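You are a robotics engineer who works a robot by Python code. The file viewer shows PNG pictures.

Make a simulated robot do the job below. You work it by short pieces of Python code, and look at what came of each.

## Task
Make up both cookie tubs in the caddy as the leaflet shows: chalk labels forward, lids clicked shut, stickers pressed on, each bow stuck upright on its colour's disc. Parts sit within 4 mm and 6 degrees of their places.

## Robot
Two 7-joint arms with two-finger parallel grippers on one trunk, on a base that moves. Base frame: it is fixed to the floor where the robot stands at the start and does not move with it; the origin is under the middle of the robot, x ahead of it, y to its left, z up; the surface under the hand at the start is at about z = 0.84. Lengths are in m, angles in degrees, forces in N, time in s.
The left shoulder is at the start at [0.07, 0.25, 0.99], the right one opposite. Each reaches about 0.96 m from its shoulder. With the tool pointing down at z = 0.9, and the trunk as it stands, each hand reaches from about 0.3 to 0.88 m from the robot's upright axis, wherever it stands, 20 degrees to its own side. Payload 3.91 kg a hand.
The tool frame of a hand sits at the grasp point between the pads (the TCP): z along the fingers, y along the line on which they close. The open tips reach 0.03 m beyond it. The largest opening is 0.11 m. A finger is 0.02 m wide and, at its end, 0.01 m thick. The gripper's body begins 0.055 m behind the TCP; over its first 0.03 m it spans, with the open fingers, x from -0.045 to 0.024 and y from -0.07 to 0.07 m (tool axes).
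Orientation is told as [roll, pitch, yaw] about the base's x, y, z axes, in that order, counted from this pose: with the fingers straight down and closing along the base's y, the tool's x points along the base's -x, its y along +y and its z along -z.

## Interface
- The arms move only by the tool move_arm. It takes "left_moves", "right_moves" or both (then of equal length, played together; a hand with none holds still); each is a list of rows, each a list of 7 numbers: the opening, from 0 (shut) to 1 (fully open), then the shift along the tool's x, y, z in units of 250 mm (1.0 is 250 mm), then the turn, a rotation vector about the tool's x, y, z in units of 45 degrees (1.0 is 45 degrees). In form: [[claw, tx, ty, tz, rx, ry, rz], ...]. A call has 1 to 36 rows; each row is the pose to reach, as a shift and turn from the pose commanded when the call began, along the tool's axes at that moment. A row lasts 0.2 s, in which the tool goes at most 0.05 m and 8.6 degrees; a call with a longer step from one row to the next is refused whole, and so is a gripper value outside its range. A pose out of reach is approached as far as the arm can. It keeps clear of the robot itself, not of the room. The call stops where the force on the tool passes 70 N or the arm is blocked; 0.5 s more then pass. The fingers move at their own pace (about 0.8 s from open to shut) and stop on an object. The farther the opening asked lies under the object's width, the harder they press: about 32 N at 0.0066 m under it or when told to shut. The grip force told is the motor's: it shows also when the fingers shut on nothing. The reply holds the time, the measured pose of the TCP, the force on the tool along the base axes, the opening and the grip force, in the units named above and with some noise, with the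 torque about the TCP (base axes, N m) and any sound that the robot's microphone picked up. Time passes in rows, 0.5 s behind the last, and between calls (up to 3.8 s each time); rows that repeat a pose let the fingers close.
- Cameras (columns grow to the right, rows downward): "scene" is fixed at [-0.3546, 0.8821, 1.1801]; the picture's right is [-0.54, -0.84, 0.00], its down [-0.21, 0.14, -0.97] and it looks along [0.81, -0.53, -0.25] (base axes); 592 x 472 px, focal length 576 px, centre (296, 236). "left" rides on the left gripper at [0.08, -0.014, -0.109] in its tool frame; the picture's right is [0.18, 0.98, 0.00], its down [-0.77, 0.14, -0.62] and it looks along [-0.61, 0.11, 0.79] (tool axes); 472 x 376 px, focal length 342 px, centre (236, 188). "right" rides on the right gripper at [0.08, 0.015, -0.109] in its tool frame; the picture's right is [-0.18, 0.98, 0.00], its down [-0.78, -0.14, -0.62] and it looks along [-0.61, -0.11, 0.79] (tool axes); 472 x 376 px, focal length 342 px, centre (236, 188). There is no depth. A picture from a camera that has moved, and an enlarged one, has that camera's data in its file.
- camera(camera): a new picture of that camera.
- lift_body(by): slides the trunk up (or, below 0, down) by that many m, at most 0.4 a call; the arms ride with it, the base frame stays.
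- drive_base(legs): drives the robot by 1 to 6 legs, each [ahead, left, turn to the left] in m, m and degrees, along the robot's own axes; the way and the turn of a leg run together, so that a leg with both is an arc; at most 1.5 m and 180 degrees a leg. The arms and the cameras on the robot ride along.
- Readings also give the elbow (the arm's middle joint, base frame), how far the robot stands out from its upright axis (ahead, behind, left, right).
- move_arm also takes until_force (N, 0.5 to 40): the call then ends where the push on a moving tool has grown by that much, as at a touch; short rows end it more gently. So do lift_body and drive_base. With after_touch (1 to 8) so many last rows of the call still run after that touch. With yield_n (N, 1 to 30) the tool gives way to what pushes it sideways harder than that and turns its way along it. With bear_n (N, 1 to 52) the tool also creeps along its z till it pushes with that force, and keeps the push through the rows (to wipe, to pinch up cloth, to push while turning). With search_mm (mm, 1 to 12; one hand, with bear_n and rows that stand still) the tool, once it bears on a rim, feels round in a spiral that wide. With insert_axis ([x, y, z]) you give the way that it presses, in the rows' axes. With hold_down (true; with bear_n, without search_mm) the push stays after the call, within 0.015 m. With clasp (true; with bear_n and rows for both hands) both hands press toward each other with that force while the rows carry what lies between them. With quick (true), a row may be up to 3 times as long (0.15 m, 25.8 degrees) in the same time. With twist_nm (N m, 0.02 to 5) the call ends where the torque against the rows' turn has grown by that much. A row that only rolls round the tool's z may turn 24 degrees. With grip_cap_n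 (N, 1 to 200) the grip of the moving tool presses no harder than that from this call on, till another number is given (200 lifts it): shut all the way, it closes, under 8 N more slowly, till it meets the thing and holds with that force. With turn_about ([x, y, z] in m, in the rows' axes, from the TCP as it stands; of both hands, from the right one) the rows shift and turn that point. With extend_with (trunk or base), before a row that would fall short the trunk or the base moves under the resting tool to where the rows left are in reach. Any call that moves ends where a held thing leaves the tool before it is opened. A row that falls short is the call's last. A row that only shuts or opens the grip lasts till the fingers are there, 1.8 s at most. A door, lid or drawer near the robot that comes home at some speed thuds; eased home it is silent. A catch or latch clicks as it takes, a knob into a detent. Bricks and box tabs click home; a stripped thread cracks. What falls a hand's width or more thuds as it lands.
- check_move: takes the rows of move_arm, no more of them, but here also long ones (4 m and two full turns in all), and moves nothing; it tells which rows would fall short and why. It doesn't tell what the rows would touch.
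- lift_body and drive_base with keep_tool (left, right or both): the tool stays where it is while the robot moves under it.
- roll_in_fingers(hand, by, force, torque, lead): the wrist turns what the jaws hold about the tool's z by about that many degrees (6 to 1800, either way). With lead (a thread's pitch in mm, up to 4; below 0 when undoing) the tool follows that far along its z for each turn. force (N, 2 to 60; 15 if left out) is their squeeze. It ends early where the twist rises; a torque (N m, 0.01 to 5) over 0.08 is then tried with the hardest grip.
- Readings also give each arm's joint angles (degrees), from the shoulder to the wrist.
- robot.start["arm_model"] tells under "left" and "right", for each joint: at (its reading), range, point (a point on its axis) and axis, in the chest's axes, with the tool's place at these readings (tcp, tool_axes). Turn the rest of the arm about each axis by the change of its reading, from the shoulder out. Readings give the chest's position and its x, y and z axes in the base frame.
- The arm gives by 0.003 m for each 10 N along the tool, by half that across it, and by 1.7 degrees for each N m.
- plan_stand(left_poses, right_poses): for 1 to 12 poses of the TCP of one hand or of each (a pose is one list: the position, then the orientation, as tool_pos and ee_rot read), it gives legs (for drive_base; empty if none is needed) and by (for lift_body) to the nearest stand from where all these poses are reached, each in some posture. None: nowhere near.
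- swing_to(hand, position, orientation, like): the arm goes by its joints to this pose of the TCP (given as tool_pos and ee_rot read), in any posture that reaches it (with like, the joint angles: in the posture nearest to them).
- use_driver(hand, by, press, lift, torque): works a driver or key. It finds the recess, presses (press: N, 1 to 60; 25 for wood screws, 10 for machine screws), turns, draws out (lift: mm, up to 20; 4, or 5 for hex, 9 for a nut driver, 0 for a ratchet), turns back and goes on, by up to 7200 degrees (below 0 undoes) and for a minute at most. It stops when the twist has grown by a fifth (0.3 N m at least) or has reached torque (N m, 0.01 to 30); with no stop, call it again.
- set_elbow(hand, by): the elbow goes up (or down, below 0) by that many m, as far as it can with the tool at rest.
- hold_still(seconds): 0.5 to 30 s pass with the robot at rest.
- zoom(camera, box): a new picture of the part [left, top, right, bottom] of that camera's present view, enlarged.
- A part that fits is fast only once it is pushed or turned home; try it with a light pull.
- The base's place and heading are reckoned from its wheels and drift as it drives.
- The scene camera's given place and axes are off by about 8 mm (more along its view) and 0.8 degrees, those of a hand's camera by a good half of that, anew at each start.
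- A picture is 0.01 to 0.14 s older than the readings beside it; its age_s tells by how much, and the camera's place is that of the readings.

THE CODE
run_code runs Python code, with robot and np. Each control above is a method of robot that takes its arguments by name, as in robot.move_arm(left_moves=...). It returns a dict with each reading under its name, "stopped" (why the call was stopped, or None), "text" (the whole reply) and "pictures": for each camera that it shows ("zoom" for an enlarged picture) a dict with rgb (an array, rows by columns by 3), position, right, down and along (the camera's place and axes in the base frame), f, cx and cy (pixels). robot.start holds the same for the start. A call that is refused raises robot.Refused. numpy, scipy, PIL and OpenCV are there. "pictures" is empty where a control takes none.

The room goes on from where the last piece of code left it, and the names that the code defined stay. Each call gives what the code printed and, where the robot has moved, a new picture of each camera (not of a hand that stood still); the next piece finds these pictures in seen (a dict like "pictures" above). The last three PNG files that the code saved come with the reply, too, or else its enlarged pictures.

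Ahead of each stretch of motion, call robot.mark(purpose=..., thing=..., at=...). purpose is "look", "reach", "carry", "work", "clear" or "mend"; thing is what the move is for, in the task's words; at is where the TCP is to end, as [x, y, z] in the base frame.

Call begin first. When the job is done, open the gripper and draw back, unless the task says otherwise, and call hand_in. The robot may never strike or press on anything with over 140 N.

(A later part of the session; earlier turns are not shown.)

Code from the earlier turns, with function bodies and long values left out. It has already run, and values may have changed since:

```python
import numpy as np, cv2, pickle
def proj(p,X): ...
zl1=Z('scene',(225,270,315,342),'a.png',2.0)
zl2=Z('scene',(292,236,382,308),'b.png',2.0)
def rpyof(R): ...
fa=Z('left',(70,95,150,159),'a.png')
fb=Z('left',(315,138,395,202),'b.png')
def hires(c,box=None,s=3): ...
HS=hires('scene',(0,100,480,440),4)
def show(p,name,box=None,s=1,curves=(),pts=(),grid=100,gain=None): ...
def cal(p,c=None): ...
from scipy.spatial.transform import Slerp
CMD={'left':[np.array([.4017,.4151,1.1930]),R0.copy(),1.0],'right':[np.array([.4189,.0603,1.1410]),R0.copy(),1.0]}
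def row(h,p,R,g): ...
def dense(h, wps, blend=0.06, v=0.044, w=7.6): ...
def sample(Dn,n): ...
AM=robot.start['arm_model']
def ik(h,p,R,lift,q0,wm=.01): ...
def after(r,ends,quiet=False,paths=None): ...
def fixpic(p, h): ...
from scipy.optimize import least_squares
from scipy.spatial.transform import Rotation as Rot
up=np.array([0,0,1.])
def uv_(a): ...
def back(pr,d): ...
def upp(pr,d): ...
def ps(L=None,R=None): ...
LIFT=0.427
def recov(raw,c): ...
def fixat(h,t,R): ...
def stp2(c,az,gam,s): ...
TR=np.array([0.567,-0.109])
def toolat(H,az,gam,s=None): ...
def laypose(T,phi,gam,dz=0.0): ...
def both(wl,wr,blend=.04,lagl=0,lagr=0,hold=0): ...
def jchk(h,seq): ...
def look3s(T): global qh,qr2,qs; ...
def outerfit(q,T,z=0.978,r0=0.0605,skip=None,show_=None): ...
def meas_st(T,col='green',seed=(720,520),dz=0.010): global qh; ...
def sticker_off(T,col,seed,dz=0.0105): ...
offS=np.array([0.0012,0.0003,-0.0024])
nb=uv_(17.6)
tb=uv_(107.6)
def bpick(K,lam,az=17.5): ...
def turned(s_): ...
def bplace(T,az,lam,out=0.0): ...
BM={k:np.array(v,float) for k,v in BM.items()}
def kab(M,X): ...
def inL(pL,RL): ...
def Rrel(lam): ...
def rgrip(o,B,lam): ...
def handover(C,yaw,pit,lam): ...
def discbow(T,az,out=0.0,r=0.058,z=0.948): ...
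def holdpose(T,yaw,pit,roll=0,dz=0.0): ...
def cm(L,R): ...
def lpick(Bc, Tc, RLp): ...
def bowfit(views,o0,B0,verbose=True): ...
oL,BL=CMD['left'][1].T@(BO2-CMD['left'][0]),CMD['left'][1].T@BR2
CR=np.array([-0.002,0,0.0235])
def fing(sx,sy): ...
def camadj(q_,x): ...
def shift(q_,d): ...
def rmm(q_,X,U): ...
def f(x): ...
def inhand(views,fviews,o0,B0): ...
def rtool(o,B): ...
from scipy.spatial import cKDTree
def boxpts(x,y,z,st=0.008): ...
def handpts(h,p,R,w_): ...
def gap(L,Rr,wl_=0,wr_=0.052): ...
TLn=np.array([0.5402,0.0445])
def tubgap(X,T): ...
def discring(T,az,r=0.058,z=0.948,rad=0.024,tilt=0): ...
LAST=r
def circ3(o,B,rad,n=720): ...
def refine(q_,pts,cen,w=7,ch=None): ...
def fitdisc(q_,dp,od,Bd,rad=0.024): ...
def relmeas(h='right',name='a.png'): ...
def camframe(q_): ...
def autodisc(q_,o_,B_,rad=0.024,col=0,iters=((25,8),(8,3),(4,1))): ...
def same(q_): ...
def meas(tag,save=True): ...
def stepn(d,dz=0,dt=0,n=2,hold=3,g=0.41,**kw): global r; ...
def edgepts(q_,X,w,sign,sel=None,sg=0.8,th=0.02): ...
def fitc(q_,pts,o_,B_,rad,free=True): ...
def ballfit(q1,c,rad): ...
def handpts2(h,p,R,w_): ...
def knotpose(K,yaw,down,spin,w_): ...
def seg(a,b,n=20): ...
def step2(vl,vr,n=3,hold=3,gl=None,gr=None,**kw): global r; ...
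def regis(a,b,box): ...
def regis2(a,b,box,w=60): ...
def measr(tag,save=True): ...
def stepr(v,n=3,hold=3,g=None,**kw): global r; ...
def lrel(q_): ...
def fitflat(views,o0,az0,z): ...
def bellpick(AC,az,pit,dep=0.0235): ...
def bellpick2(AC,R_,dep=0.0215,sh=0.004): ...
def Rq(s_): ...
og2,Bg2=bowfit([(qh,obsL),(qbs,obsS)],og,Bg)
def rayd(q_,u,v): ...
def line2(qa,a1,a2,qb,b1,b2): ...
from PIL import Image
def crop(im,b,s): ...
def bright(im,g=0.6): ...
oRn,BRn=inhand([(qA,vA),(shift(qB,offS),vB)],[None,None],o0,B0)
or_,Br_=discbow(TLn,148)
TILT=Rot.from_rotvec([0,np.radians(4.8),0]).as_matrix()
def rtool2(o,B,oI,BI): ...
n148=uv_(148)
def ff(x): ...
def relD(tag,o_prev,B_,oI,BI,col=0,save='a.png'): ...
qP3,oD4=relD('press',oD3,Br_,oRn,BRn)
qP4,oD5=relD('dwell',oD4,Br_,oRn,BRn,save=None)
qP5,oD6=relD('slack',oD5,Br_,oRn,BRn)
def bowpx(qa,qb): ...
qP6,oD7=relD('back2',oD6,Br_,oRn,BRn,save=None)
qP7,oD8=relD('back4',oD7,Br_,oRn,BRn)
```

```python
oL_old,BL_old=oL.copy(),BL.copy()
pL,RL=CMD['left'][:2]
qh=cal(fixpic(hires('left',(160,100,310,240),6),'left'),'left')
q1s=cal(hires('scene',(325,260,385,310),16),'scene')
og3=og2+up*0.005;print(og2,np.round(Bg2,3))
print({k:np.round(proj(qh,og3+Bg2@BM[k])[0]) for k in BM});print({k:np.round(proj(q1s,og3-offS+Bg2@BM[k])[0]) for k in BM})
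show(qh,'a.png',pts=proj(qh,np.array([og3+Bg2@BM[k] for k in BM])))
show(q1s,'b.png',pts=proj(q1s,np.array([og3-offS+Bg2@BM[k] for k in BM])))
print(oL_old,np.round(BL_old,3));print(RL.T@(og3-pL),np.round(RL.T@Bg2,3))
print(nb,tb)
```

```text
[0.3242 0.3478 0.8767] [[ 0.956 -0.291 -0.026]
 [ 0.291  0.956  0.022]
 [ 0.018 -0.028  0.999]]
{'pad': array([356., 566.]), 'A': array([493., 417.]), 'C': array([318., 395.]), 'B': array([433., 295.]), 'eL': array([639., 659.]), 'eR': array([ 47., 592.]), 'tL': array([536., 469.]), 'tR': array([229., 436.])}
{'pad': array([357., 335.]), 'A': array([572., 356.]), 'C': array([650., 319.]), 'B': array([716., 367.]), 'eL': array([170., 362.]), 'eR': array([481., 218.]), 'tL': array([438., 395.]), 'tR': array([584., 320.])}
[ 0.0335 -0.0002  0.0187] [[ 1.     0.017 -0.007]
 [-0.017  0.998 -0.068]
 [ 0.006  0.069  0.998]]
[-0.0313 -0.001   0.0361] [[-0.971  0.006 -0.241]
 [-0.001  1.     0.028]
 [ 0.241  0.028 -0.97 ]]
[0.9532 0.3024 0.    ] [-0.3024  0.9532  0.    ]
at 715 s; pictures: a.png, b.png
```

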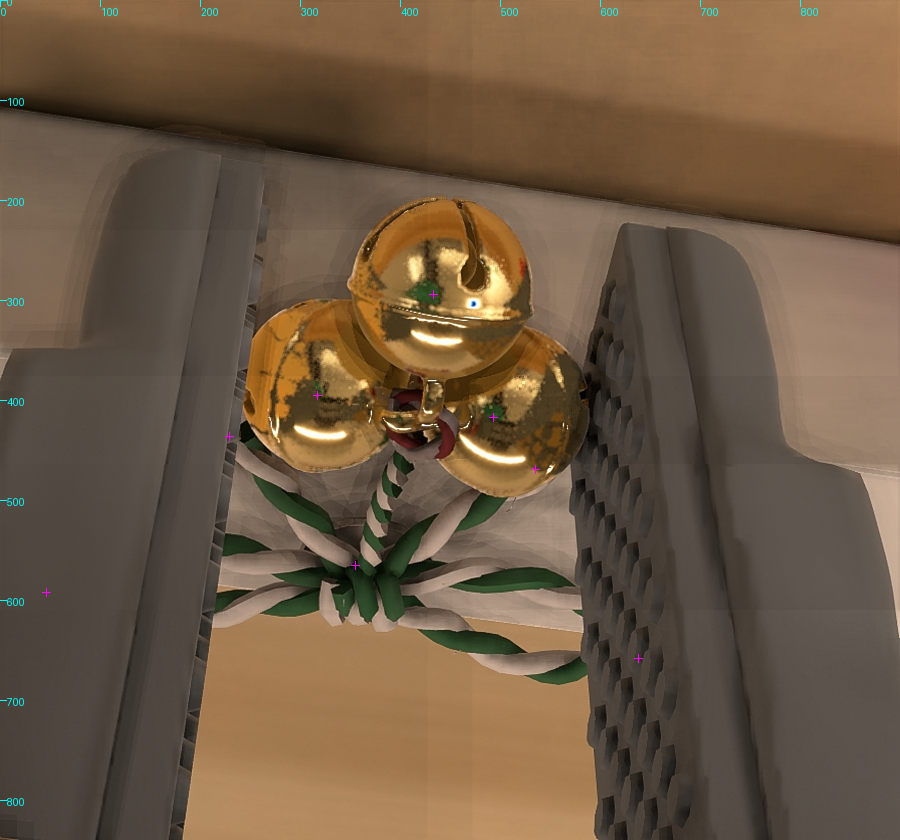

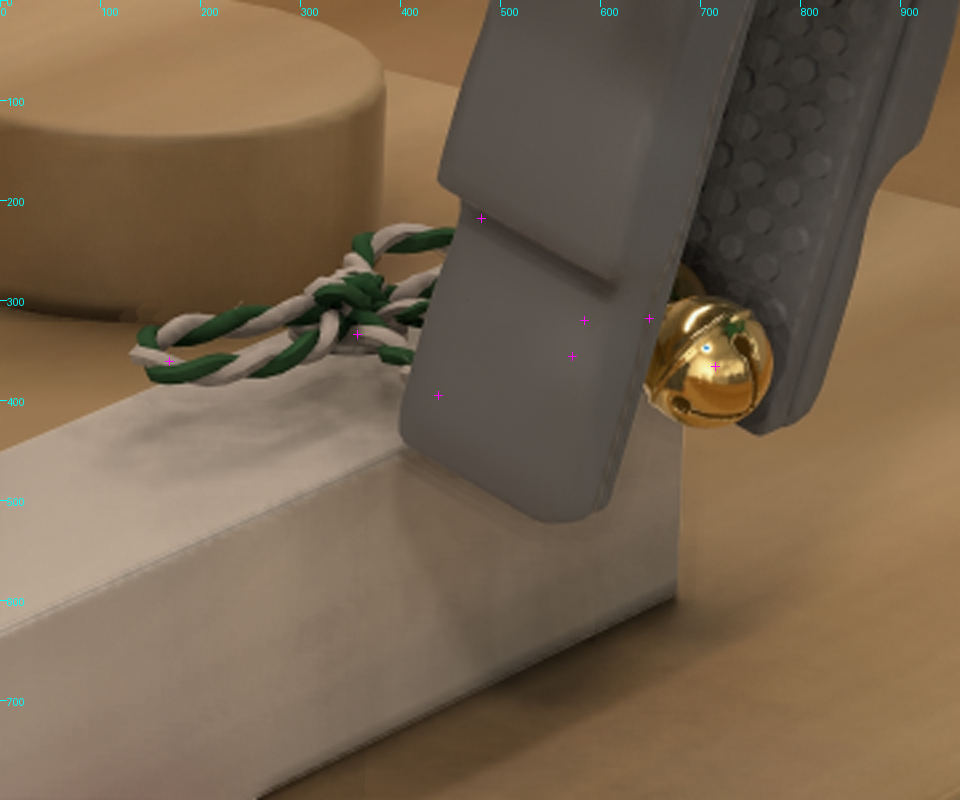

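```python
oL,BL=RL.T@(og3-pL)+np.array([0.0003,0.0006,-0.0004]),RL.T@Bg2
oRn2=oRn+BRn@np.array([0.0008,0,0.0016])
qL0=np.array(LAST['left_joint angles']);qR0=np.array(LAST['right_joint angles']);print(qL0,qR0)
print(np.array(AM['right']['range']).T,np.array(AM['left']['range']).T)
barend=np.array([0.323,0.3065,0.877])
Kg=np.array([0.3236,0.3478,0.8775])
print('knot to end along bar',(Kg-barend)@tb,(Kg-barend)@nb)
Kp=Kg-tb*0.018
Bp=np.c_[-tb,np.cross(up,-tb),up]
Rp_=Bp@BRn.T;pp_=Kp-Rp_@oRn2
print(pp_,np.round(Rp_,3),rpyof(Rp_))
# follow the way by small steps
def follow(h,q,seq):
    out=[]
    for p_,R_ in seq:
        q,e,m,el=ik(h,p_,R_,LIFT,q);out.append((np.round(q).astype(int).tolist(),round(e,3),round(m),np.round(el,2).tolist()))
    return q,out
c,Rc0=CMD['right'][:2]
wr=[(c+n148*0.05+up*0.02,Rc0,0.41),(np.array([0.39,0.19,0.99]),Slerp([0,1],Rot.from_matrix([Rc0,Rp_]))(0.55).as_matrix(),0.41),(pp_+up*0.04-tb*0.02,Rp_,0.41),(pp_+up*0.008,Rp_,0.41)]
Dr=dense('right',wr,0.03);sr=sample(Dr,int(np.ceil(Dr[0][-1]+1.7)));print(len(sr))
qE,out=follow('right',qR0,[x[:2] for x in sr[::2]]+[(pp_,Rp_)])
for o in out: print(o)
X=handpts2('right',pp_,Rp_,0.052);print('low z',X[:,2].min(),'tubgap',min(tubgap(handpts2('right',x[0],x[1],0.052),TLn) for x in sr[3:]))
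```

```text
[ -5.3  67.4 -52.  129.5  15.9 -67.1  84.7] [  63.8    1.1 -104.6   91.2   41.5  -92.4  129.9]
[[ -66.  -23. -147.    2. -164. -115. -172.]
 [ 170.  147.  147.  144.  164.  115.  172.]] [[ -66.  -23. -147.    2. -164. -115. -172.]
 [ 170.  147.  147.  144.  164.  115.  172.]]
knot to end along bar 0.03918535264539845 0.013059790888669117
[0.3338 0.3127 0.8944] [[-0.158  0.961 -0.229]
 [ 0.485  0.277  0.83 ]
 [ 0.86   0.02  -0.509]] [  2.2757  59.3552 -71.9496]
16
([57, 1, -98, 91, 35, -98, 126], np.float64(0.0), 17, [0.4, -0.24, 1.2])
([57, -1, -97, 93, 40, -97, 132], np.float64(0.0), 18, [0.41, -0.22, 1.2])
([53, 0, -90, 94, 44, -90, 134], np.float64(0.0), 23, [0.39, -0.23, 1.18])
([47, 1, -83, 94, 46, -84, 134], np.float64(0.0), 24, [0.36, -0.24, 1.14])
([39, 2, -76, 93, 48, -77, 133], np.float64(0.0), 25, [0.33, -0.24, 1.11])
([32, 0, -71, 88, 51, -67, 131], np.float64(0.0), 23, [0.29, -0.23, 1.08])
([27, -2, -71, 82, 59, -54, 128], np.float64(0.0), 21, [0.26, -0.22, 1.07])
([27, -5, -76, 73, 72, -41, 120], np.float64(0.0), 18, [0.26, -0.2, 1.07])
([27, -6, -77, 67, 76, -38, 116], np.float64(0.0), 17, [0.26, -0.19, 1.07])
low z 0.8698026782158033 tubgap 0.05645038448739901
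at 715 s; pictures: none, as the robot has not moved
```

```python
def gap2(L,R_,wl_=0.026,wr_=0.062): return cKDTree(handpts2('left',*L,wl_)).query(handpts2('right',*R_,wr_))[0].min()
for C_,yaw,pit in (((0.37,0.26,0.97),-72,45),((0.38,0.24,0.98),-72,30),((0.38,0.22,0.98),-60,30),((0.39,0.22,0.99),-60,15),((0.39,0.22,0.99),-45,25),((0.39,0.22,0.99),-80,20)):
    L,R_,(o_,B_)=handover(np.array(C_),yaw,pit,60)
    pl0,Rl0=CMD['left'][:2]
    seq=[(pl0+(L[0]-pl0)*f+up*0.05*np.sin(np.pi*f),Slerp([0,1],Rot.from_matrix([Rl0,L[1]]))(f).as_matrix()) for f in np.linspace(0.1,1,8)]
    ql_,ol=follow('left',qL0,seq)
    qr_,or2=follow('right',qE,[((pp_+R_[0])/2,Slerp([0,1],Rot.from_matrix([Rp_,R_[1]]))(.5).as_matrix()),R_])
    print(C_,yaw,pit,'L',np.round(L[0],3),np.round(rpyof(L[1])),ol[-1],'minmargin',min(o[2] for o in ol),'| R',or2[-1],'gap',round(gap2(L,R_),4))
og_,Bg_=discbow(TR,231.3)
RGd=Bg_@TILT@Rrel(60);pGd=og_+Bg_@TILT@np.array([0.0036,0,0.004])-RGd@CR;print(pGd,rpyof(RGd))
seq=[(R_[0]+(pGd+uv_(231)*0.05-R_[0])*f+up*0.05*np.sin(np.pi*f),Slerp([0,1],Rot.from_matrix([R_[1],RGd]))(f).as_matrix()) for f in np.linspace(0.1,1,8)]+[(pGd,RGd)]
q_,o=follow('right',qr_,seq)
for x in o: print(x)
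for yaw in (-50,-70,-90):
    H_=holdpose(TR,yaw,-29);print(yaw,follow('left',ql_,[((L[0]+H_[0])/2,H_[1]),H_])[1][-1],round(gap2(H_,(pGd,RGd),0,0.052),3))
```

```text
(0.37, 0.26, 0.97) -72 45 L [0.355 0.304 0.981] [  2. -29. -72.] ([11, 77, -54, 125, 66, -38, -30], np.float64(0.0), 19, [0.1, 0.64, 1.32]) minmargin 8 | R ([31, -1, -68, 87, 57, -64, 138], np.float64(0.0), 22, [0.28, -0.22, 1.08]) gap 0.018
(0.38, 0.24, 0.98) -72 30 L [0.365 0.286 0.979] [  2. -44. -72.] ([4, 76, -50, 120, 90, -24, -55], np.float64(0.0), 24, [0.09, 0.63, 1.31]) minmargin 9 | R ([35, -3, -70, 89, 49, -78, 147], np.float64(0.0), 20, [0.31, -0.21, 1.1]) gap 0.018
(0.38, 0.22, 0.98) -60 30 L [0.356 0.262 0.979] [  2. -44. -60.] ([7, 75, -58, 125, 47, -18, -6], np.float64(0.0), 19, [0.1, 0.63, 1.3]) minmargin 7 | R ([45, 0, -79, 88, 64, -73, 139], np.float64(0.0), 23, [0.36, -0.23, 1.14]) gap 0.018
(0.39, 0.22, 0.99) -60 15 L [0.366 0.26  0.976] [  2. -59. -61.] ([6, 75, -61, 119, -6, 5, 45], np.float64(0.0), 25, [0.09, 0.63, 1.3]) minmargin 9 | R ([52, -5, -84, 86, 59, -83, 147], np.float64(0.0), 18, [0.38, -0.19, 1.17]) gap 0.018
(0.39, 0.22, 0.99) -45 25 L [0.356 0.254 0.985] [  2. -49. -46.] ([3, 74, -60, 129, -7, -21, 53], np.float64(0.0), 15, [0.09, 0.63, 1.29]) minmargin 6 | R ([57, -3, -88, 83, 76, -74, 127], np.float64(0.0), 20, [0.4, -0.21, 1.2]) gap 0.018
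(0.39, 0.22, 0.99) -80 20 L [0.381 0.267 0.981] [  2. -54. -81.] ([-13, 59, -21, 113, 101, -46, -78], np.float64(0.0), 31, [0.04, 0.59, 1.21]) minmargin 10 | R ([34, -6, -68, 91, 39, -90, 156], np.float64(0.0), 16, [0.3, -0.19, 1.09]) gap 0.018
[ 0.521  -0.1664  0.9723] [  0.  -25.2  51.3]
([42, 1, -74, 97, 47, -88, 149], np.float64(0.0), 23, [0.35, -0.24, 1.13])
([52, 10, -82, 104, 54, -83, 138], np.float64(0.0), 32, [0.39, -0.3, 1.18])
([58, 17, -87, 110, 57, -79, 124], np.float64(0.0), 34, [0.4, -0.35, 1.22])
([61, 25, -89, 114, 55, -77, 106], np.float64(0.0), 30, [0.39, -0.4, 1.24])
([58, 33, -88, 117, 52, -74, 85], np.float64(0.0), 27, [0.36, -0.45, 1.24])
([52, 41, -82, 118, 48, -70, 60], np.float64(0.0), 26, [0.32, -0.5, 1.22])
([42, 48, -74, 117, 47, -64, 33], np.float64(0.0), 27, [0.27, -0.54, 1.21])
([33, 53, -64, 113, 50, -57, 5], np.float64(0.0), 31, [0.22, -0.56, 1.21])
([38, 46, -68, 108, 50, -59, 6], np.float64(0.0), 36, [0.26, -0.53, 1.2])
-50 ([55, 14, -81, 93, 42, -65, 29], np.float64(0.0), 37, [0.39, 0.33, 1.19]) 0.007
-70 ([55, 15, -79, 90, 56, -61, 1], np.float64(0.0), 38, [0.39, 0.34, 1.2]) 0.019
-90 ([57, 14, -79, 83, 71, -62, -27], np.float64(0.0), 37, [0.4, 0.33, 1.21]) 0.034
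at 715 s; pictures: none, as the robot has not moved
```

```python
HC=np.array([0.37,0.26,0.97])
HL_,HR_,HB_=handover(HC,-72,45,60)
Kp=Kg-tb*0.018+nb*0.001;pp_=Kp-Rp_@oRn2
cl,Rl0=CMD['left'][:2];c,Rc0=CMD['right'][:2]
SL=lambda a,b,f:Slerp([0,1],Rot.from_matrix([a,b]))(f).as_matrix()
pWait=np.array([0.335,0.445,0.965])
wl=[(cl+up*0.028+tb*0.004,Rl0,0.18,0.45),(np.array([0.315,0.41,0.955]),SL(Rl0,HL_[1],0.5),0.18,0.9),(pWait,HL_[1],0.18,0.9)]
wr=[(c+n148*0.04+up*0.015,Rc0,0.41,0.5),(np.array([0.385,0.19,0.985]),SL(Rc0,Rp_,0.55),0.41,0.9),(pp_+up*0.04-tb*0.02,Rp_,0.41,0.9),(pp_+up*0.009,Rp_,0.41,0.4)]
rows,sl,sr=both(wl,wr,blend=0.025,hold=1)
print([round(gap2(a[:2],b[:2],0.026,0.052),3) for a,b in zip(sl,sr)])
jchk('left',sl[::2]);jchk('right',sr[::2])
bz=[min((b[0]+b[1]@(oRn2+BRn@BM[k]))[2] for k in BM) for b in sr];print(np.round(bz,3))
```

```text
21 min dist 0.146 every row is in reach
[np.float64(0.082), np.float64(0.073), np.float64(0.066), np.float64(0.07), np.float64(0.078), np.float64(0.083), np.float64(0.092), np.float64(0.104), np.float64(0.117), np.float64(0.13), np.float64(0.14), np.float64(0.146), np.float64(0.146), np.float64(0.133), np.float64(0.121), np.float64(0.108), np.float64(0.095), np.float64(0.088), np.float64(0.086), np.float64(0.086), np.float64(0.086)]
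left [(129, np.float64(0.0), 15), (132, np.float64(0.0), 12), (131, np.float64(0.0), 13), (128, np.float64(0.0), 16), (125, np.float64(0.0), 19), (122, np.float64(0.0), 22), (118, np.float64(0.0), 26), (115, np.float64(0.0), 29), (112, np.float64(0.0), 32), (112, np.float64(0.0), 32), (112, np.float64(0.0), 32)]
right [(91, np.float64(0.0), 18), (92, np.float64(0.0), 16), (93, np.float64(0.0), 22), (94, np.float64(0.0), 24), (94, np.float64(0.0), 25), (93, np.float64(0.0), 24), (89, np.float64(0.0), 23), (83, np.float64(0.0), 21), (76, np.float64(0.0), 20), (70, np.float64(0.0), 17), (69, np.float64(0.0), 17)]
[0.909 0.915 0.92  0.921 0.923 0.924 0.927 0.93  0.933 0.937 0.938 0.936 0.933 0.931 0.928 0.924 0.916 0.903 0.892 0.886 0.886]
at 715 s; pictures: scene
```

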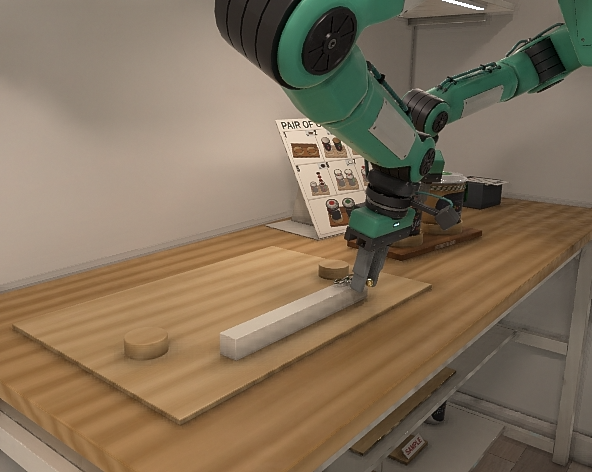

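```python
robot.mark(purpose='mend',thing='red bow laid on the bar, to free the hand for the green bow',at=list(map(float,pp_)))
r=after(robot.move_arm(**rows,grip_cap_n=13),{'left':sl[-1],'right':sr[-1]})
qK=cal(fixpic(hires('right',(140,30,350,230),5),'right'),'right')
show(qK,'a.png',pts=proj(qK,np.array([Kp,Kp+nb*0.01425,Kp-nb*0.01425,barend])))
u_,v_=proj(cal(seen['scene'],'scene'),Kp)[0]
sK=cal(hires('scene',(int(u_-45),int(v_-30),int(u_+35),int(v_+25)),13),'scene');show(sK,'b.png',pts=proj(sK,np.array([Kp-offS])))
```

```text
left pos [0.3348 0.4458 0.9652] rot [1.7, -28.7, -72.3] err mm [-0.2  0.8  0.2] [0.2 0.1 0. ] F [-0.8, 0.0, 0.5] T [-0.01, 0.0, -0.01] open 0.0254 grip 12.0 q [-2.3, 91.9, -49.1, 114.0, 105.8, -24.5, -72.3]
right pos [0.3355 0.3133 0.9024] rot [2.0, 58.7, -72.2] err mm [ 0.8  0.3 -1. ] [-0.7 -0.1 -0. ] F [-0.1, 1.0, -0.2] T [0.01, 0.0, -0.02] open 0.0523 grip 11.3 q [26.9, -5.7, -75.9, 70.5, 72.4, -40.3, 119.5]
clock: 719.1 | left joints allow a turn about the tool's z of: [90.0, -240.0] | right joints allow a turn about the tool's z of: [50.0, -290.0] | stopped: None
at 719 s; pictures: scene, right, left, a.png, b.png
```

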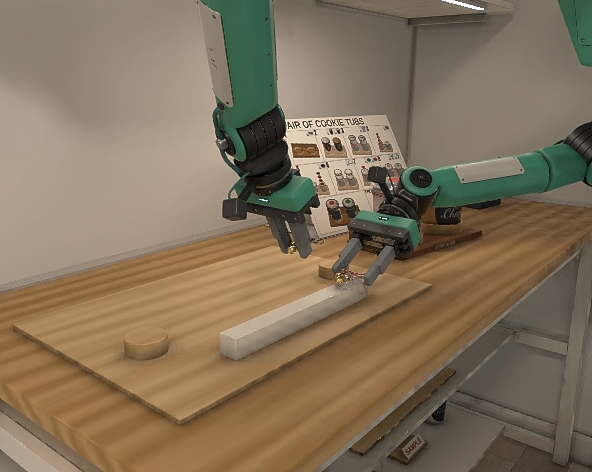

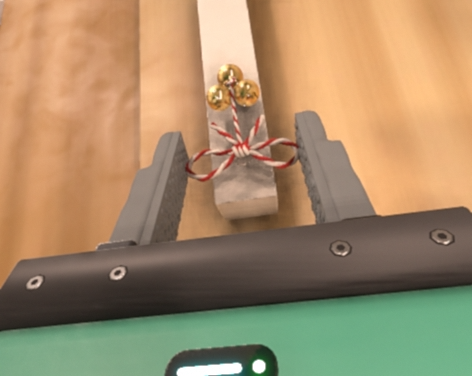

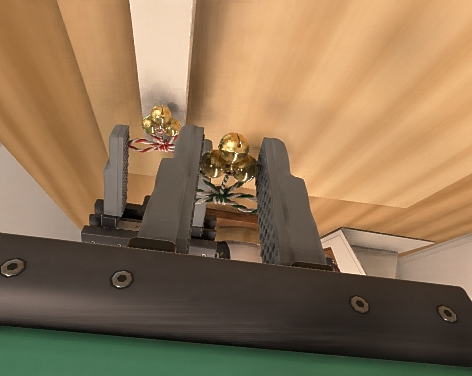

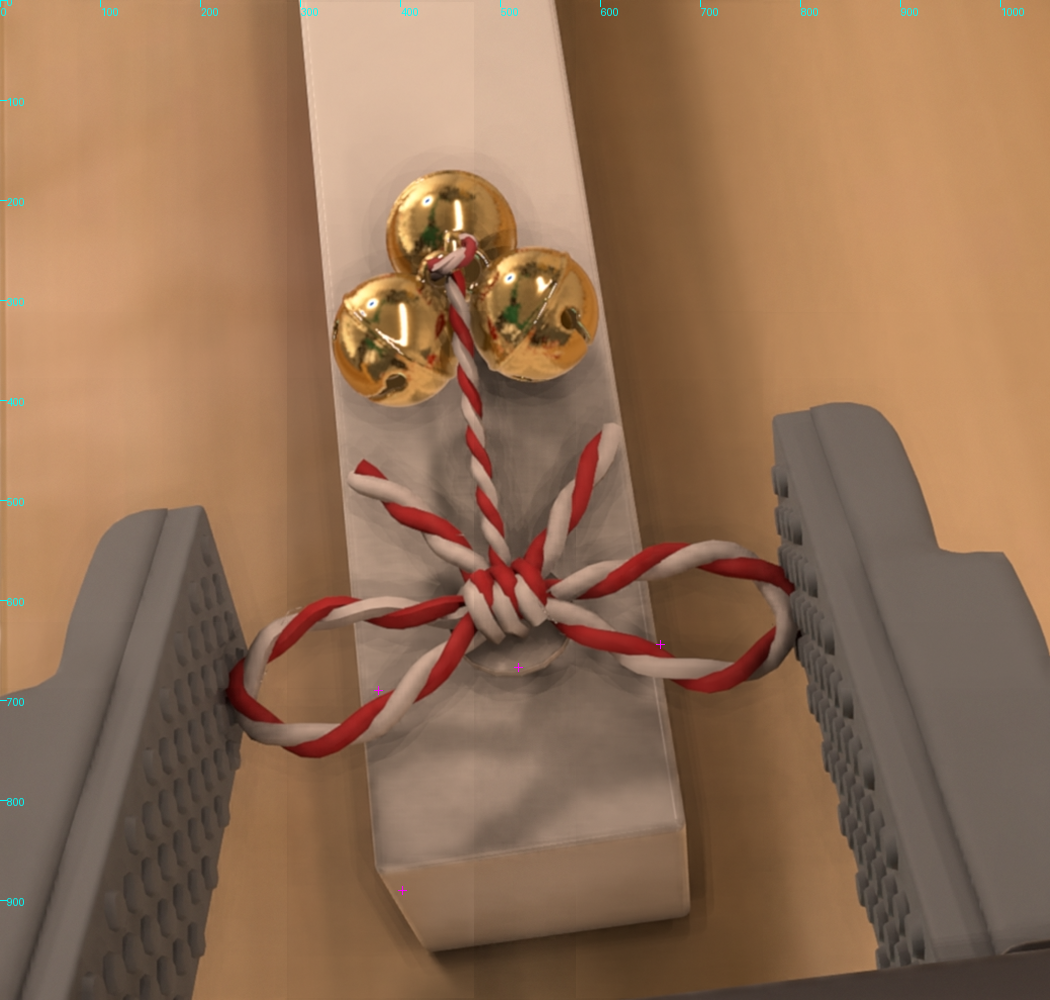

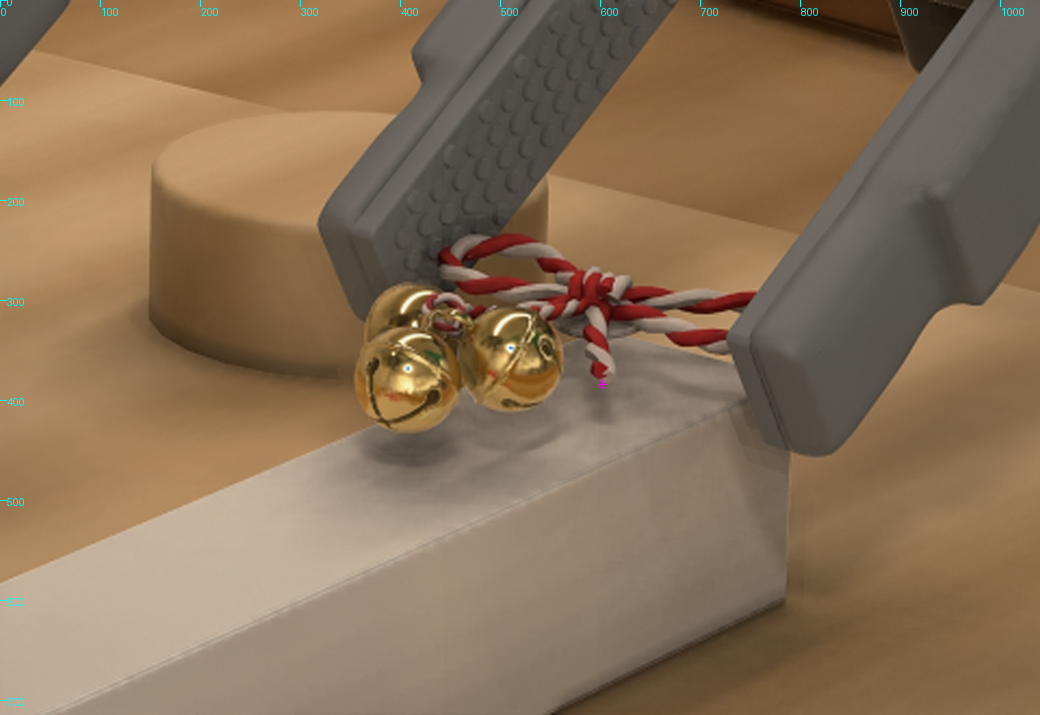

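```python
Rp2=Bp@Rot.from_rotvec([0,np.radians(4.0),0]).as_matrix()@BRn.T
c=CMD['right'][0].copy();pad0=c+CMD['right'][1]@oRn2
def padpose(dz,f): 
    R_=SL(CMD['right'][1],Rp2,f);return (pad0-up*dz-nb*0.0007*f-R_@oRn2,R_,0.41)
sr=[padpose(dz,f) for dz,f in ((0.002,0.4),(0.0045,0.8),(0.0065,1),(0.008,1),(0.009,1),(0.009,1),(0.009,1),(0.009,1))]
r=after(robot.move_arm(right_moves=[row('right',*x) for x in sr],grip_cap_n=22),{'right':sr[-1]});CMD['right'][0]=sr[-1][0].copy()
print(r['right_mean force'])
sK=cal(hires('scene',(int(u_-25),int(v_-15),int(u_+20),int(v_+15)),22),'scene');show(sK,'b.png')
```

```text
right pos [0.3352 0.3118 0.8925] rot [2.5, 63.0, -71.9] err mm [ 0.7  0.1 -0.5] [-0.3 -0.2 -0.1] F [0.4, 0.4, 1.6] T [0.06, 0.02, 0.03] open 0.0517 grip 18.3 q [24.4, -5.9, -73.4, 67.6, 79.7, -39.0, 109.1]
clock: 720.8 | right joints allow a turn about the tool's z of: [60.0, -280.0] | stopped: None
[0.59, 0.92, 0.72]
at 721 s; pictures: scene, right, b.png
```

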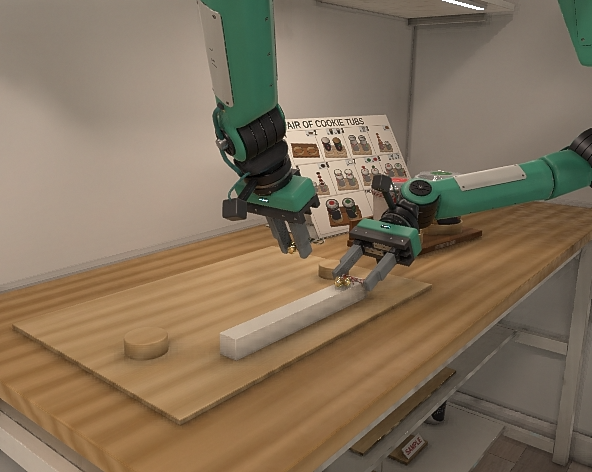

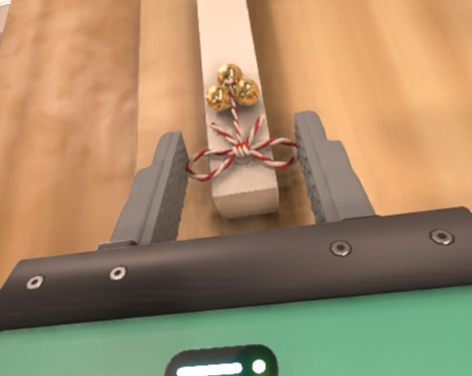

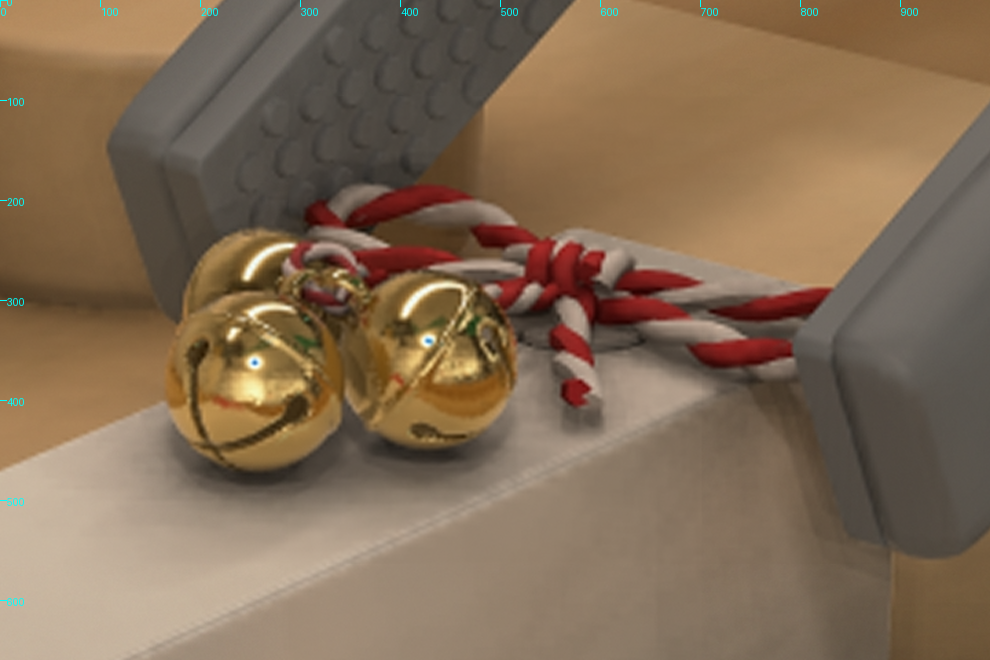

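```python
sK0=sK
stepr(-up*0.004,n=4,hold=5);print(r['right_mean force'])
sK1=cal(hires('scene',(int(u_-25),int(v_-15),int(u_+20),int(v_+15)),22),'scene')
stepr(up*0.0037,n=3,hold=1);print(r['right_force'])
sK2=cal(hires('scene',(int(u_-25),int(v_-15),int(u_+20),int(v_+15)),22),'scene')
robot.mark(purpose='clear',thing='red bow',at=list(map(float,CMD['right'][0])))
stepr(np.zeros(3),n=1,hold=2,g=0.58);CMD['right'][2]=0.58
sK3=cal(hires('scene',(int(u_-25),int(v_-15),int(u_+20),int(v_+15)),22),'scene')
pPark,RPark=CMD['right'][0].copy(),CMD['right'][1].copy()
Image.fromarray(np.vstack([np.hstack([sK0['rgb'][130:530,100:860],sK1['rgb'][130:530,100:860]]),np.hstack([sK2['rgb'][130:530,100:860],sK3['rgb'][130:530,100:860]])])).save('/tmp/b.png')
print([l for l in r['text'].split('\n') if not l.startswith(('left','right','chest','trunk','robot','stands','clock'))],r['right_opening'])
```

```text
clock: 722.7 | right joints allow a turn about the tool's z of: [60.0, -280.0] | stopped: None
[-0.44, -0.63, 11.5]
clock: 723.6 | right joints allow a turn about the tool's z of: [60.0, -280.0] | stopped: None
[0.6, 1.4, 2.5]
clock: 724.6 | right joints allow a turn about the tool's z of: [60.0, -280.0] | stopped: None
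[] 0.064
at 725 s; pictures: scene, right, b.png
```

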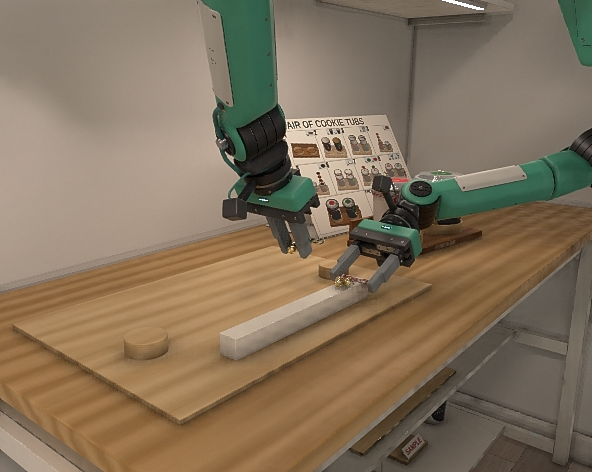

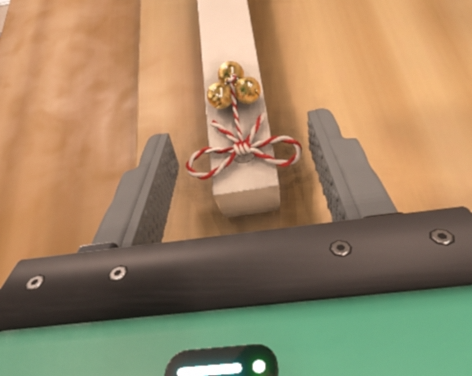

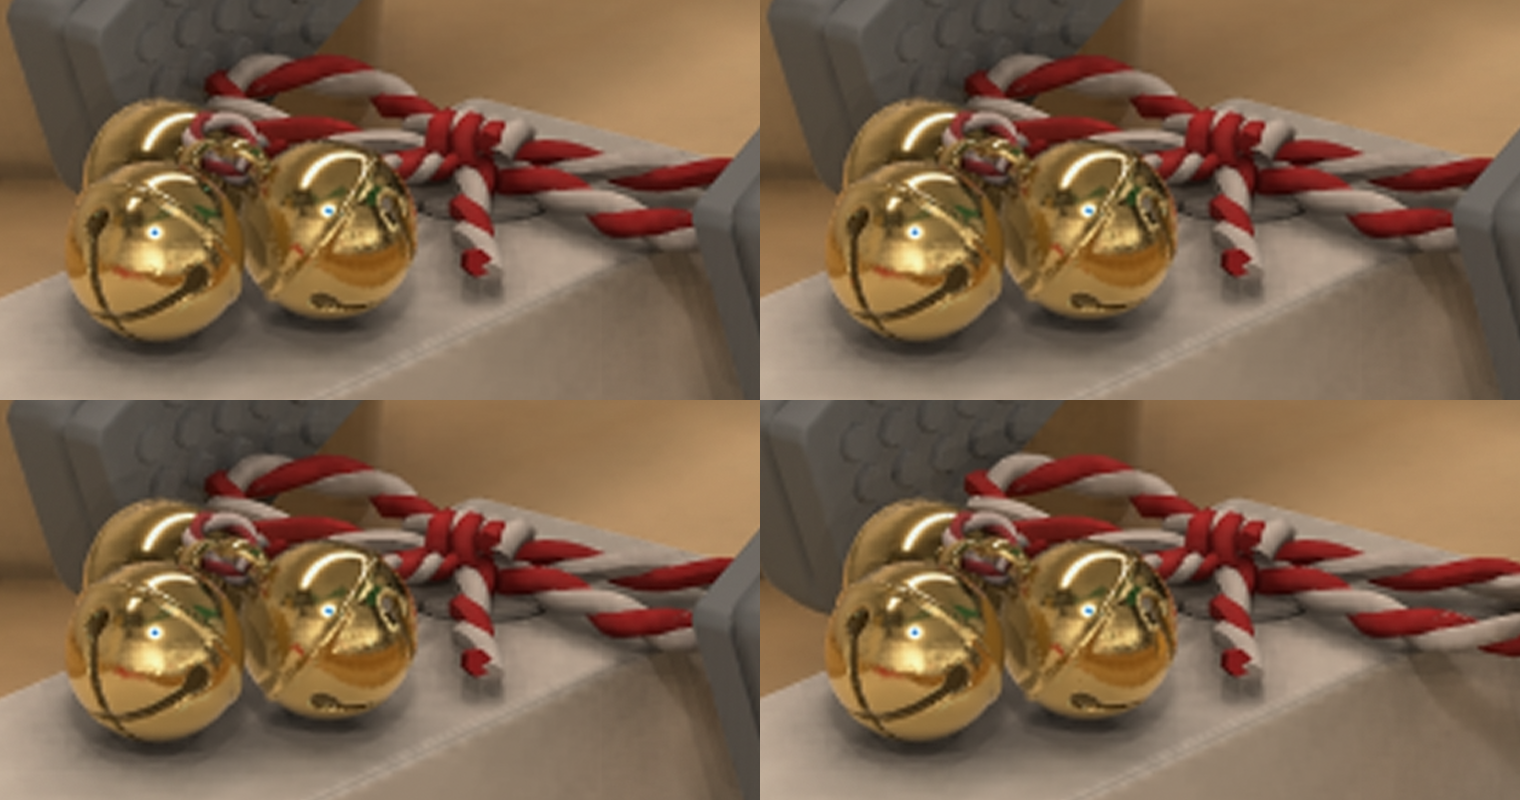

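```python
qK=cal(fixpic(hires('right',(175,45,315,225),6),'right'),'right');show(qK,'a.png')
sK=cal(hires('scene',(int(u_-25),int(v_-15),int(u_+25),int(v_+22)),22),'scene');show(sK,'b.png')
qKl=cal(fixpic(hires('left',(110,80,200,170),10),'left'),'left');show(qKl,'c.png')
```

```text
at 725 s; pictures: a.png, b.png, c.png
```

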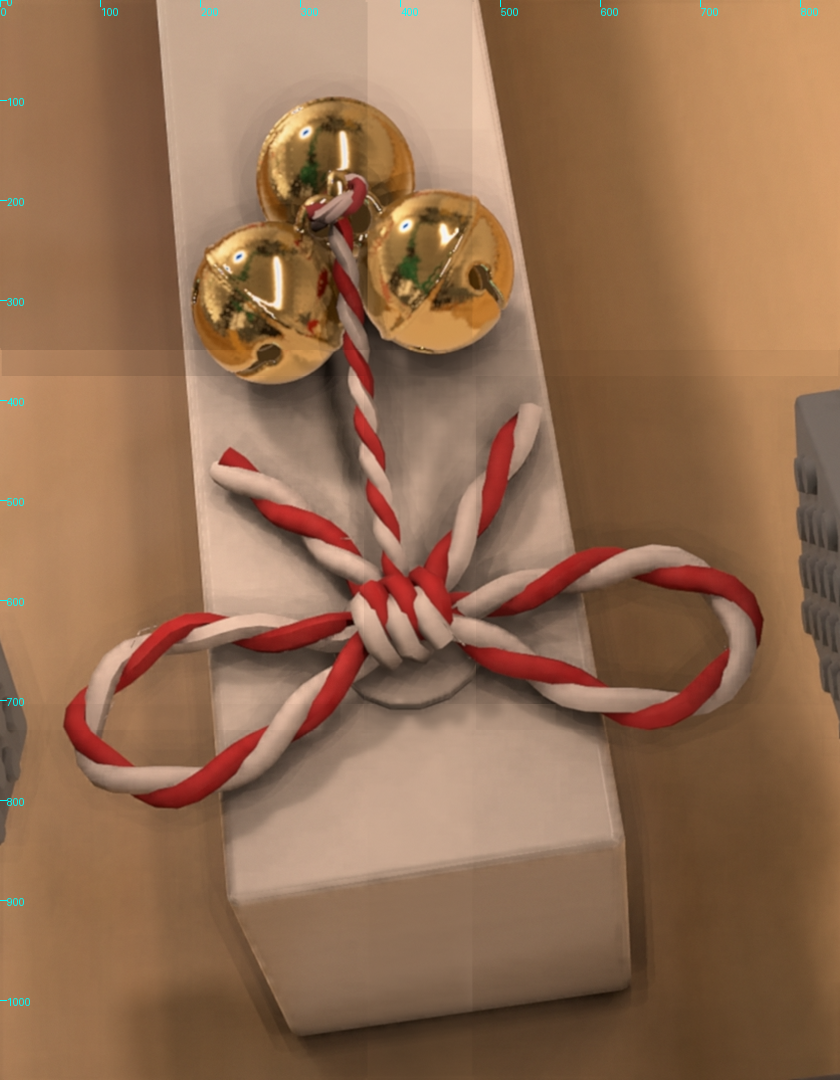

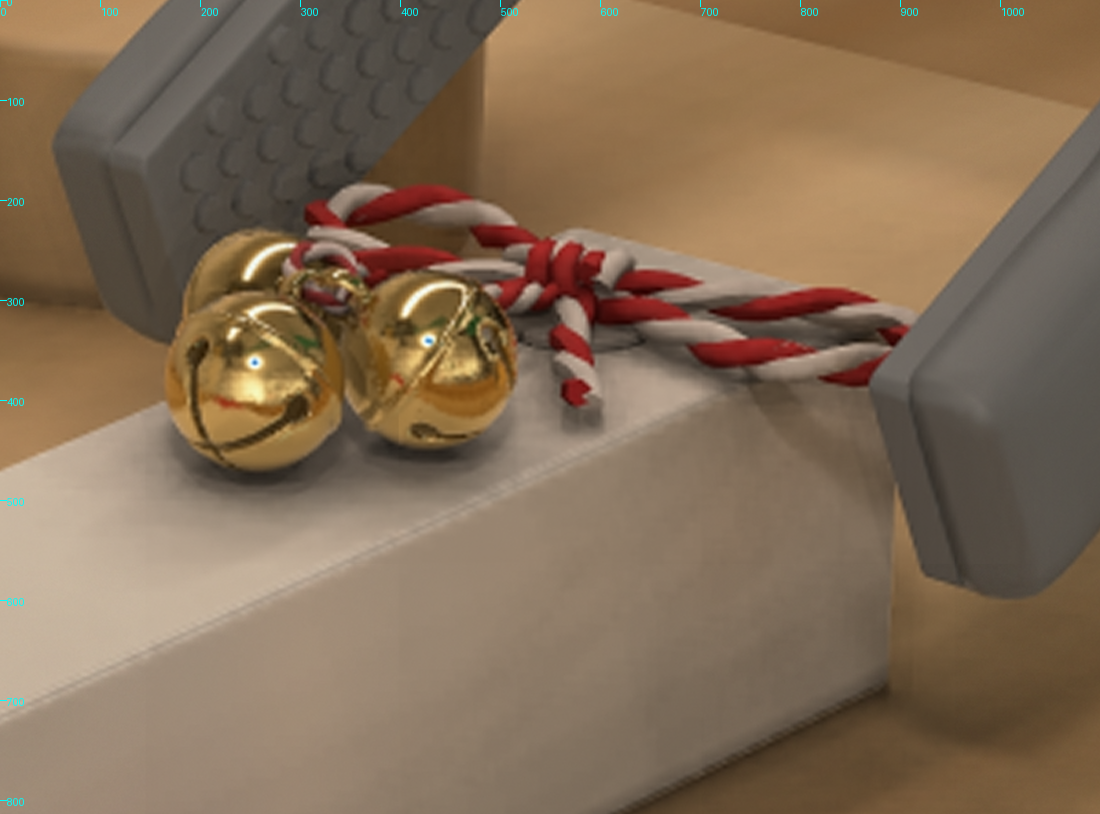

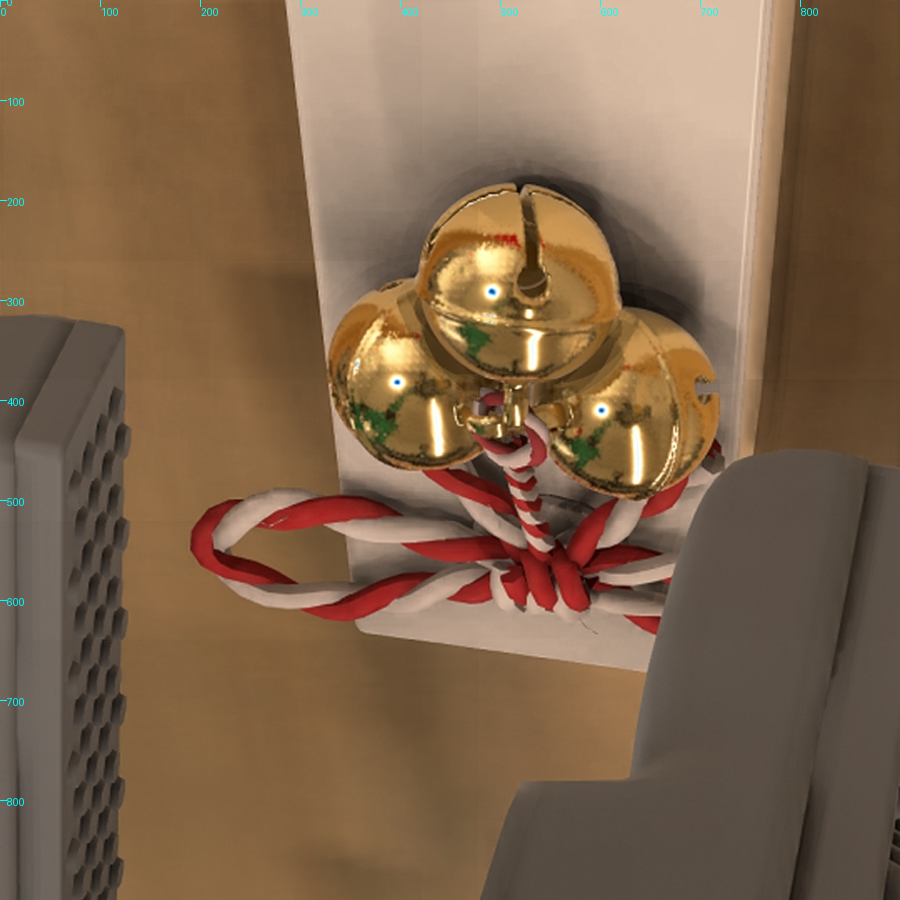

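```python
def linedist(q_,A_,B_,U):
    a,b=proj(q_,np.array([A_,B_]));d=(b-a)/np.linalg.norm(b-a);n_=np.array([-d[1],d[0]])
    return np.array([(np.array(u)-a)@n_ for u in U])*np.linalg.norm(A_-q_['position'])/q_['f']*1e3
obs={'R':{'B':(335,175),'N':(272,303),'F':(440,272),'k':(402,616),'eN':(66,722),'eF':(762,615)},
     'S':{'B':(255,381),'N':(428,360),'F':(270,316),'k':(570,275),'eF':(306,213)},
     'L':{'B':(519,283),'N':(423,376),'F':(626,402),'k':(545,578),'eN':(191,540)}}
names=['B','N','F','k','eN','eF']
def f(x):
    az=np.radians(17.6)+x[0];n_=np.array([np.cos(az),np.sin(az),0]);t_=np.array([-n_[1],n_[0],0]);W_=0.0285+x[1]
    cN=barend.copy();cF=cN+n_*W_
    Q={'R':shift(qK,x[2:5]),'S':shift(sK,offS+x[5:8]),'L':shift(qKl,x[8:11])};X=dict(zip(names,Kp+x[11:].reshape(-1,3)))
    out=[rmm(Q[c],[X[k] for k in obs[c]],list(obs[c].values()))/np.repeat([0.15 if k in 'BNF' else 0.5 for k in obs[c]],2) for c in obs]
    out+=[rmm(Q['R'],[cN,cF],[(230,899),(622,837)])/0.2,rmm(Q['S'],[cF],[(572,228)])/0.3,rmm(Q['L'],[cN],[(358,633)])/0.3]
    out+=[linedist(Q['R'],cN,cN+t_*.1,[(157,0)])/.2,linedist(Q['R'],cF,cF+t_*.1,[(478,0)])/.2,linedist(Q['S'],cN,cN+t_*.1,[(0,722),(735,388)])/.2,linedist(Q['S'],cF,cF+t_*.1,[(0,468),(165,403)])/.2,
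          linedist(Q['L'],cN,cN+t_*.1,[(285,0)])/.2,linedist(Q['L'],cF,cF+t_*.1,[(767,0),(744,450)])/.3,x[2:11]/0.003]
    return np.concatenate(out)
x0=np.r_[np.zeros(11),np.concatenate([tb*.042+up*.008,tb*.03-nb*.007+up*.008,tb*.03+nb*.007+up*.008,up*.004,-nb*.026+up*.003,nb*.026+up*.003])]
s_=least_squares(f,x0,x_scale=1e-3,loss='soft_l1');print(np.round(s_.fun,1));print(np.round(s_.x[:11]*1e3,1))
sd=np.sqrt(np.diag(np.linalg.inv(s_.jac.T@s_.jac)))
for k,X,e in zip(names,Kp+s_.x[11:].reshape(-1,3),sd[11:].reshape(-1,3)): print(k,np.round(np.array([(X-barend)@tb,(X-barend)@nb,(X-barend)[2]])*1e3,1),np.round(e*1e3,1))
print('bell radius',89*np.linalg.norm(Kp+tb*.042-sK['position'])/sK['f']*1e3, 78.5*np.linalg.norm(Kp+tb*.042+up*.008-qK['position'])/qK['f']*1e3)
```

```text
[ 0.2  0.3 -0.3 -0.  -1.1 -0.1  0.5 -0.5 -0.1 -0.   0.3 -0.3 -0.7 -0.   0.4 -0.4 -0.   0.8  1.   0.1  0.4  0.2 -0.8  0.2  0.6 -0.5  1.   0.8  0.1
 -0.1  0.1 -0.   0.3 -0.4  0.9  0.6  0.2  0.   0.3 -1.4 -0.3  0.5 -1.4  0.2  1.1 -0.6  1.1 -0.8  1.5  0.6 -0.5 -0.9  0.2 -0.   0.4  0.5  0.1  0.1]
[-5.4  0.9  1.9 -1.4 -2.8  0.5 -0.1  1.1  1.6  0.4  0.2]
B [61.1 15.3  7.4] [0.2 0.5 0.2]
N [48.9  8.7  7.3] [0.2 0.4 0.2]
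F [49.  22.5  7.3] [0.2 0.5 0.2]
k [19.4 15.9  4.3] [0.4 0.6 0.4]
eN [ 15.5 -11.1   3. ] [0.4 0.5 0.5]
eF [15.5 42.6  2.2] [0.5 0.6 0.5]
bell radius 6.335865653944996 6.965638126460328
at 725 s; pictures: none, as the robot has not moved
```

```python
TILT=Rot.from_rotvec([0,np.radians(3.0),0]).as_matrix()
c,Rc0=CMD['right'][:2];cl=CMD['left'][0].copy()
pre=HR_[0]-HR_[1][:,2]*0.033
wr=[(c+up*0.03-tb*0.006,Rc0,0.58,0.5),(pre,HR_[1],0.6,0.7)]
wl=[((cl+HL_[0])/2+up*0.008,HL_[1],0.18,0.7),(HL_[0],HL_[1],0.18,0.45)]
rows,sl,sr=both(wl,wr,blend=0.02,lagl=3,hold=1)
print([round(float(gap2(a[:2],b[:2],0.026,0.064)),3) for a,b in zip(sl,sr)])
assert min(gap2(a[:2],b[:2],0.026,0.064) for a,b in zip(sl,sr))>0.02
robot.mark(purpose='carry',thing='green bow, to the right hand',at=list(map(float,HL_[0])))
r=after(robot.move_arm(**rows,grip_cap_n=13),{'left':sl[-1],'right':sr[-1]})
pL,RL=CMD['left'][:2];pR,RR=CMD['right'][:2]
o0,B0=pL+RL@oL,RL@BL
qh=cal(fixpic(hires('left',(130,90,340,240),5),'left'),'left');show(qh,'a.png',pts=proj(qh,np.array([o0+B0@BM[k] for k in BM])))
qr2=cal(fixpic(hires('right',(150,30,340,210),5),'right'),'right');show(qr2,'b.png',pts=proj(qr2,np.array([o0+B0@BM[k] for k in BM])))
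u,v=proj(cal(seen['scene'],'scene'),HC)[0]
qs=cal(hires('scene',(int(u-35),int(v-25),int(u+35),int(v+25)),15),'scene');show(qs,'c.png',pts=proj(qs,np.array([o0-offS+B0@BM[k] for k in BM])))
```

```text
12 min dist 0.09 every row is in reach
[0.088, 0.084, 0.093, 0.1, 0.098, 0.092, 0.089, 0.083, 0.067, 0.054, 0.049, 0.049]
left pos [0.3557 0.3057 0.9814] rot [1.6, -28.7, -72.1] err mm [ 0.6  1.3 -0. ] [0.2 0.2 0.2] F [0.0, 0.1, -0.2] T [0.0, 0.02, -0.01] open 0.0254 grip 12.2 q [3.4, 76.2, -45.3, 125.9, 64.9, -40.7, -29.8]
right pos [0.38   0.2241 1.0095] rot [-0.1, 44.6, -71.9] err mm [-1.9  0.8 -1.9] [-0.4 -0.1  0.2] F [0.1, 0.1, -0.5] T [-0.03, -0.01, 0.0] open 0.0654 grip 0.0 q [40.0, 4.7, -75.6, 93.4, 64.0, -60.0, 145.2]
clock: 727.8 | left joints allow a turn about the tool's z of: [140.0, -260.0] | right joints allow a turn about the tool's z of: [40.0, -330.0] | stopped: None
at 728 s; pictures: scene, right, left, a.png, b.png, c.png
```

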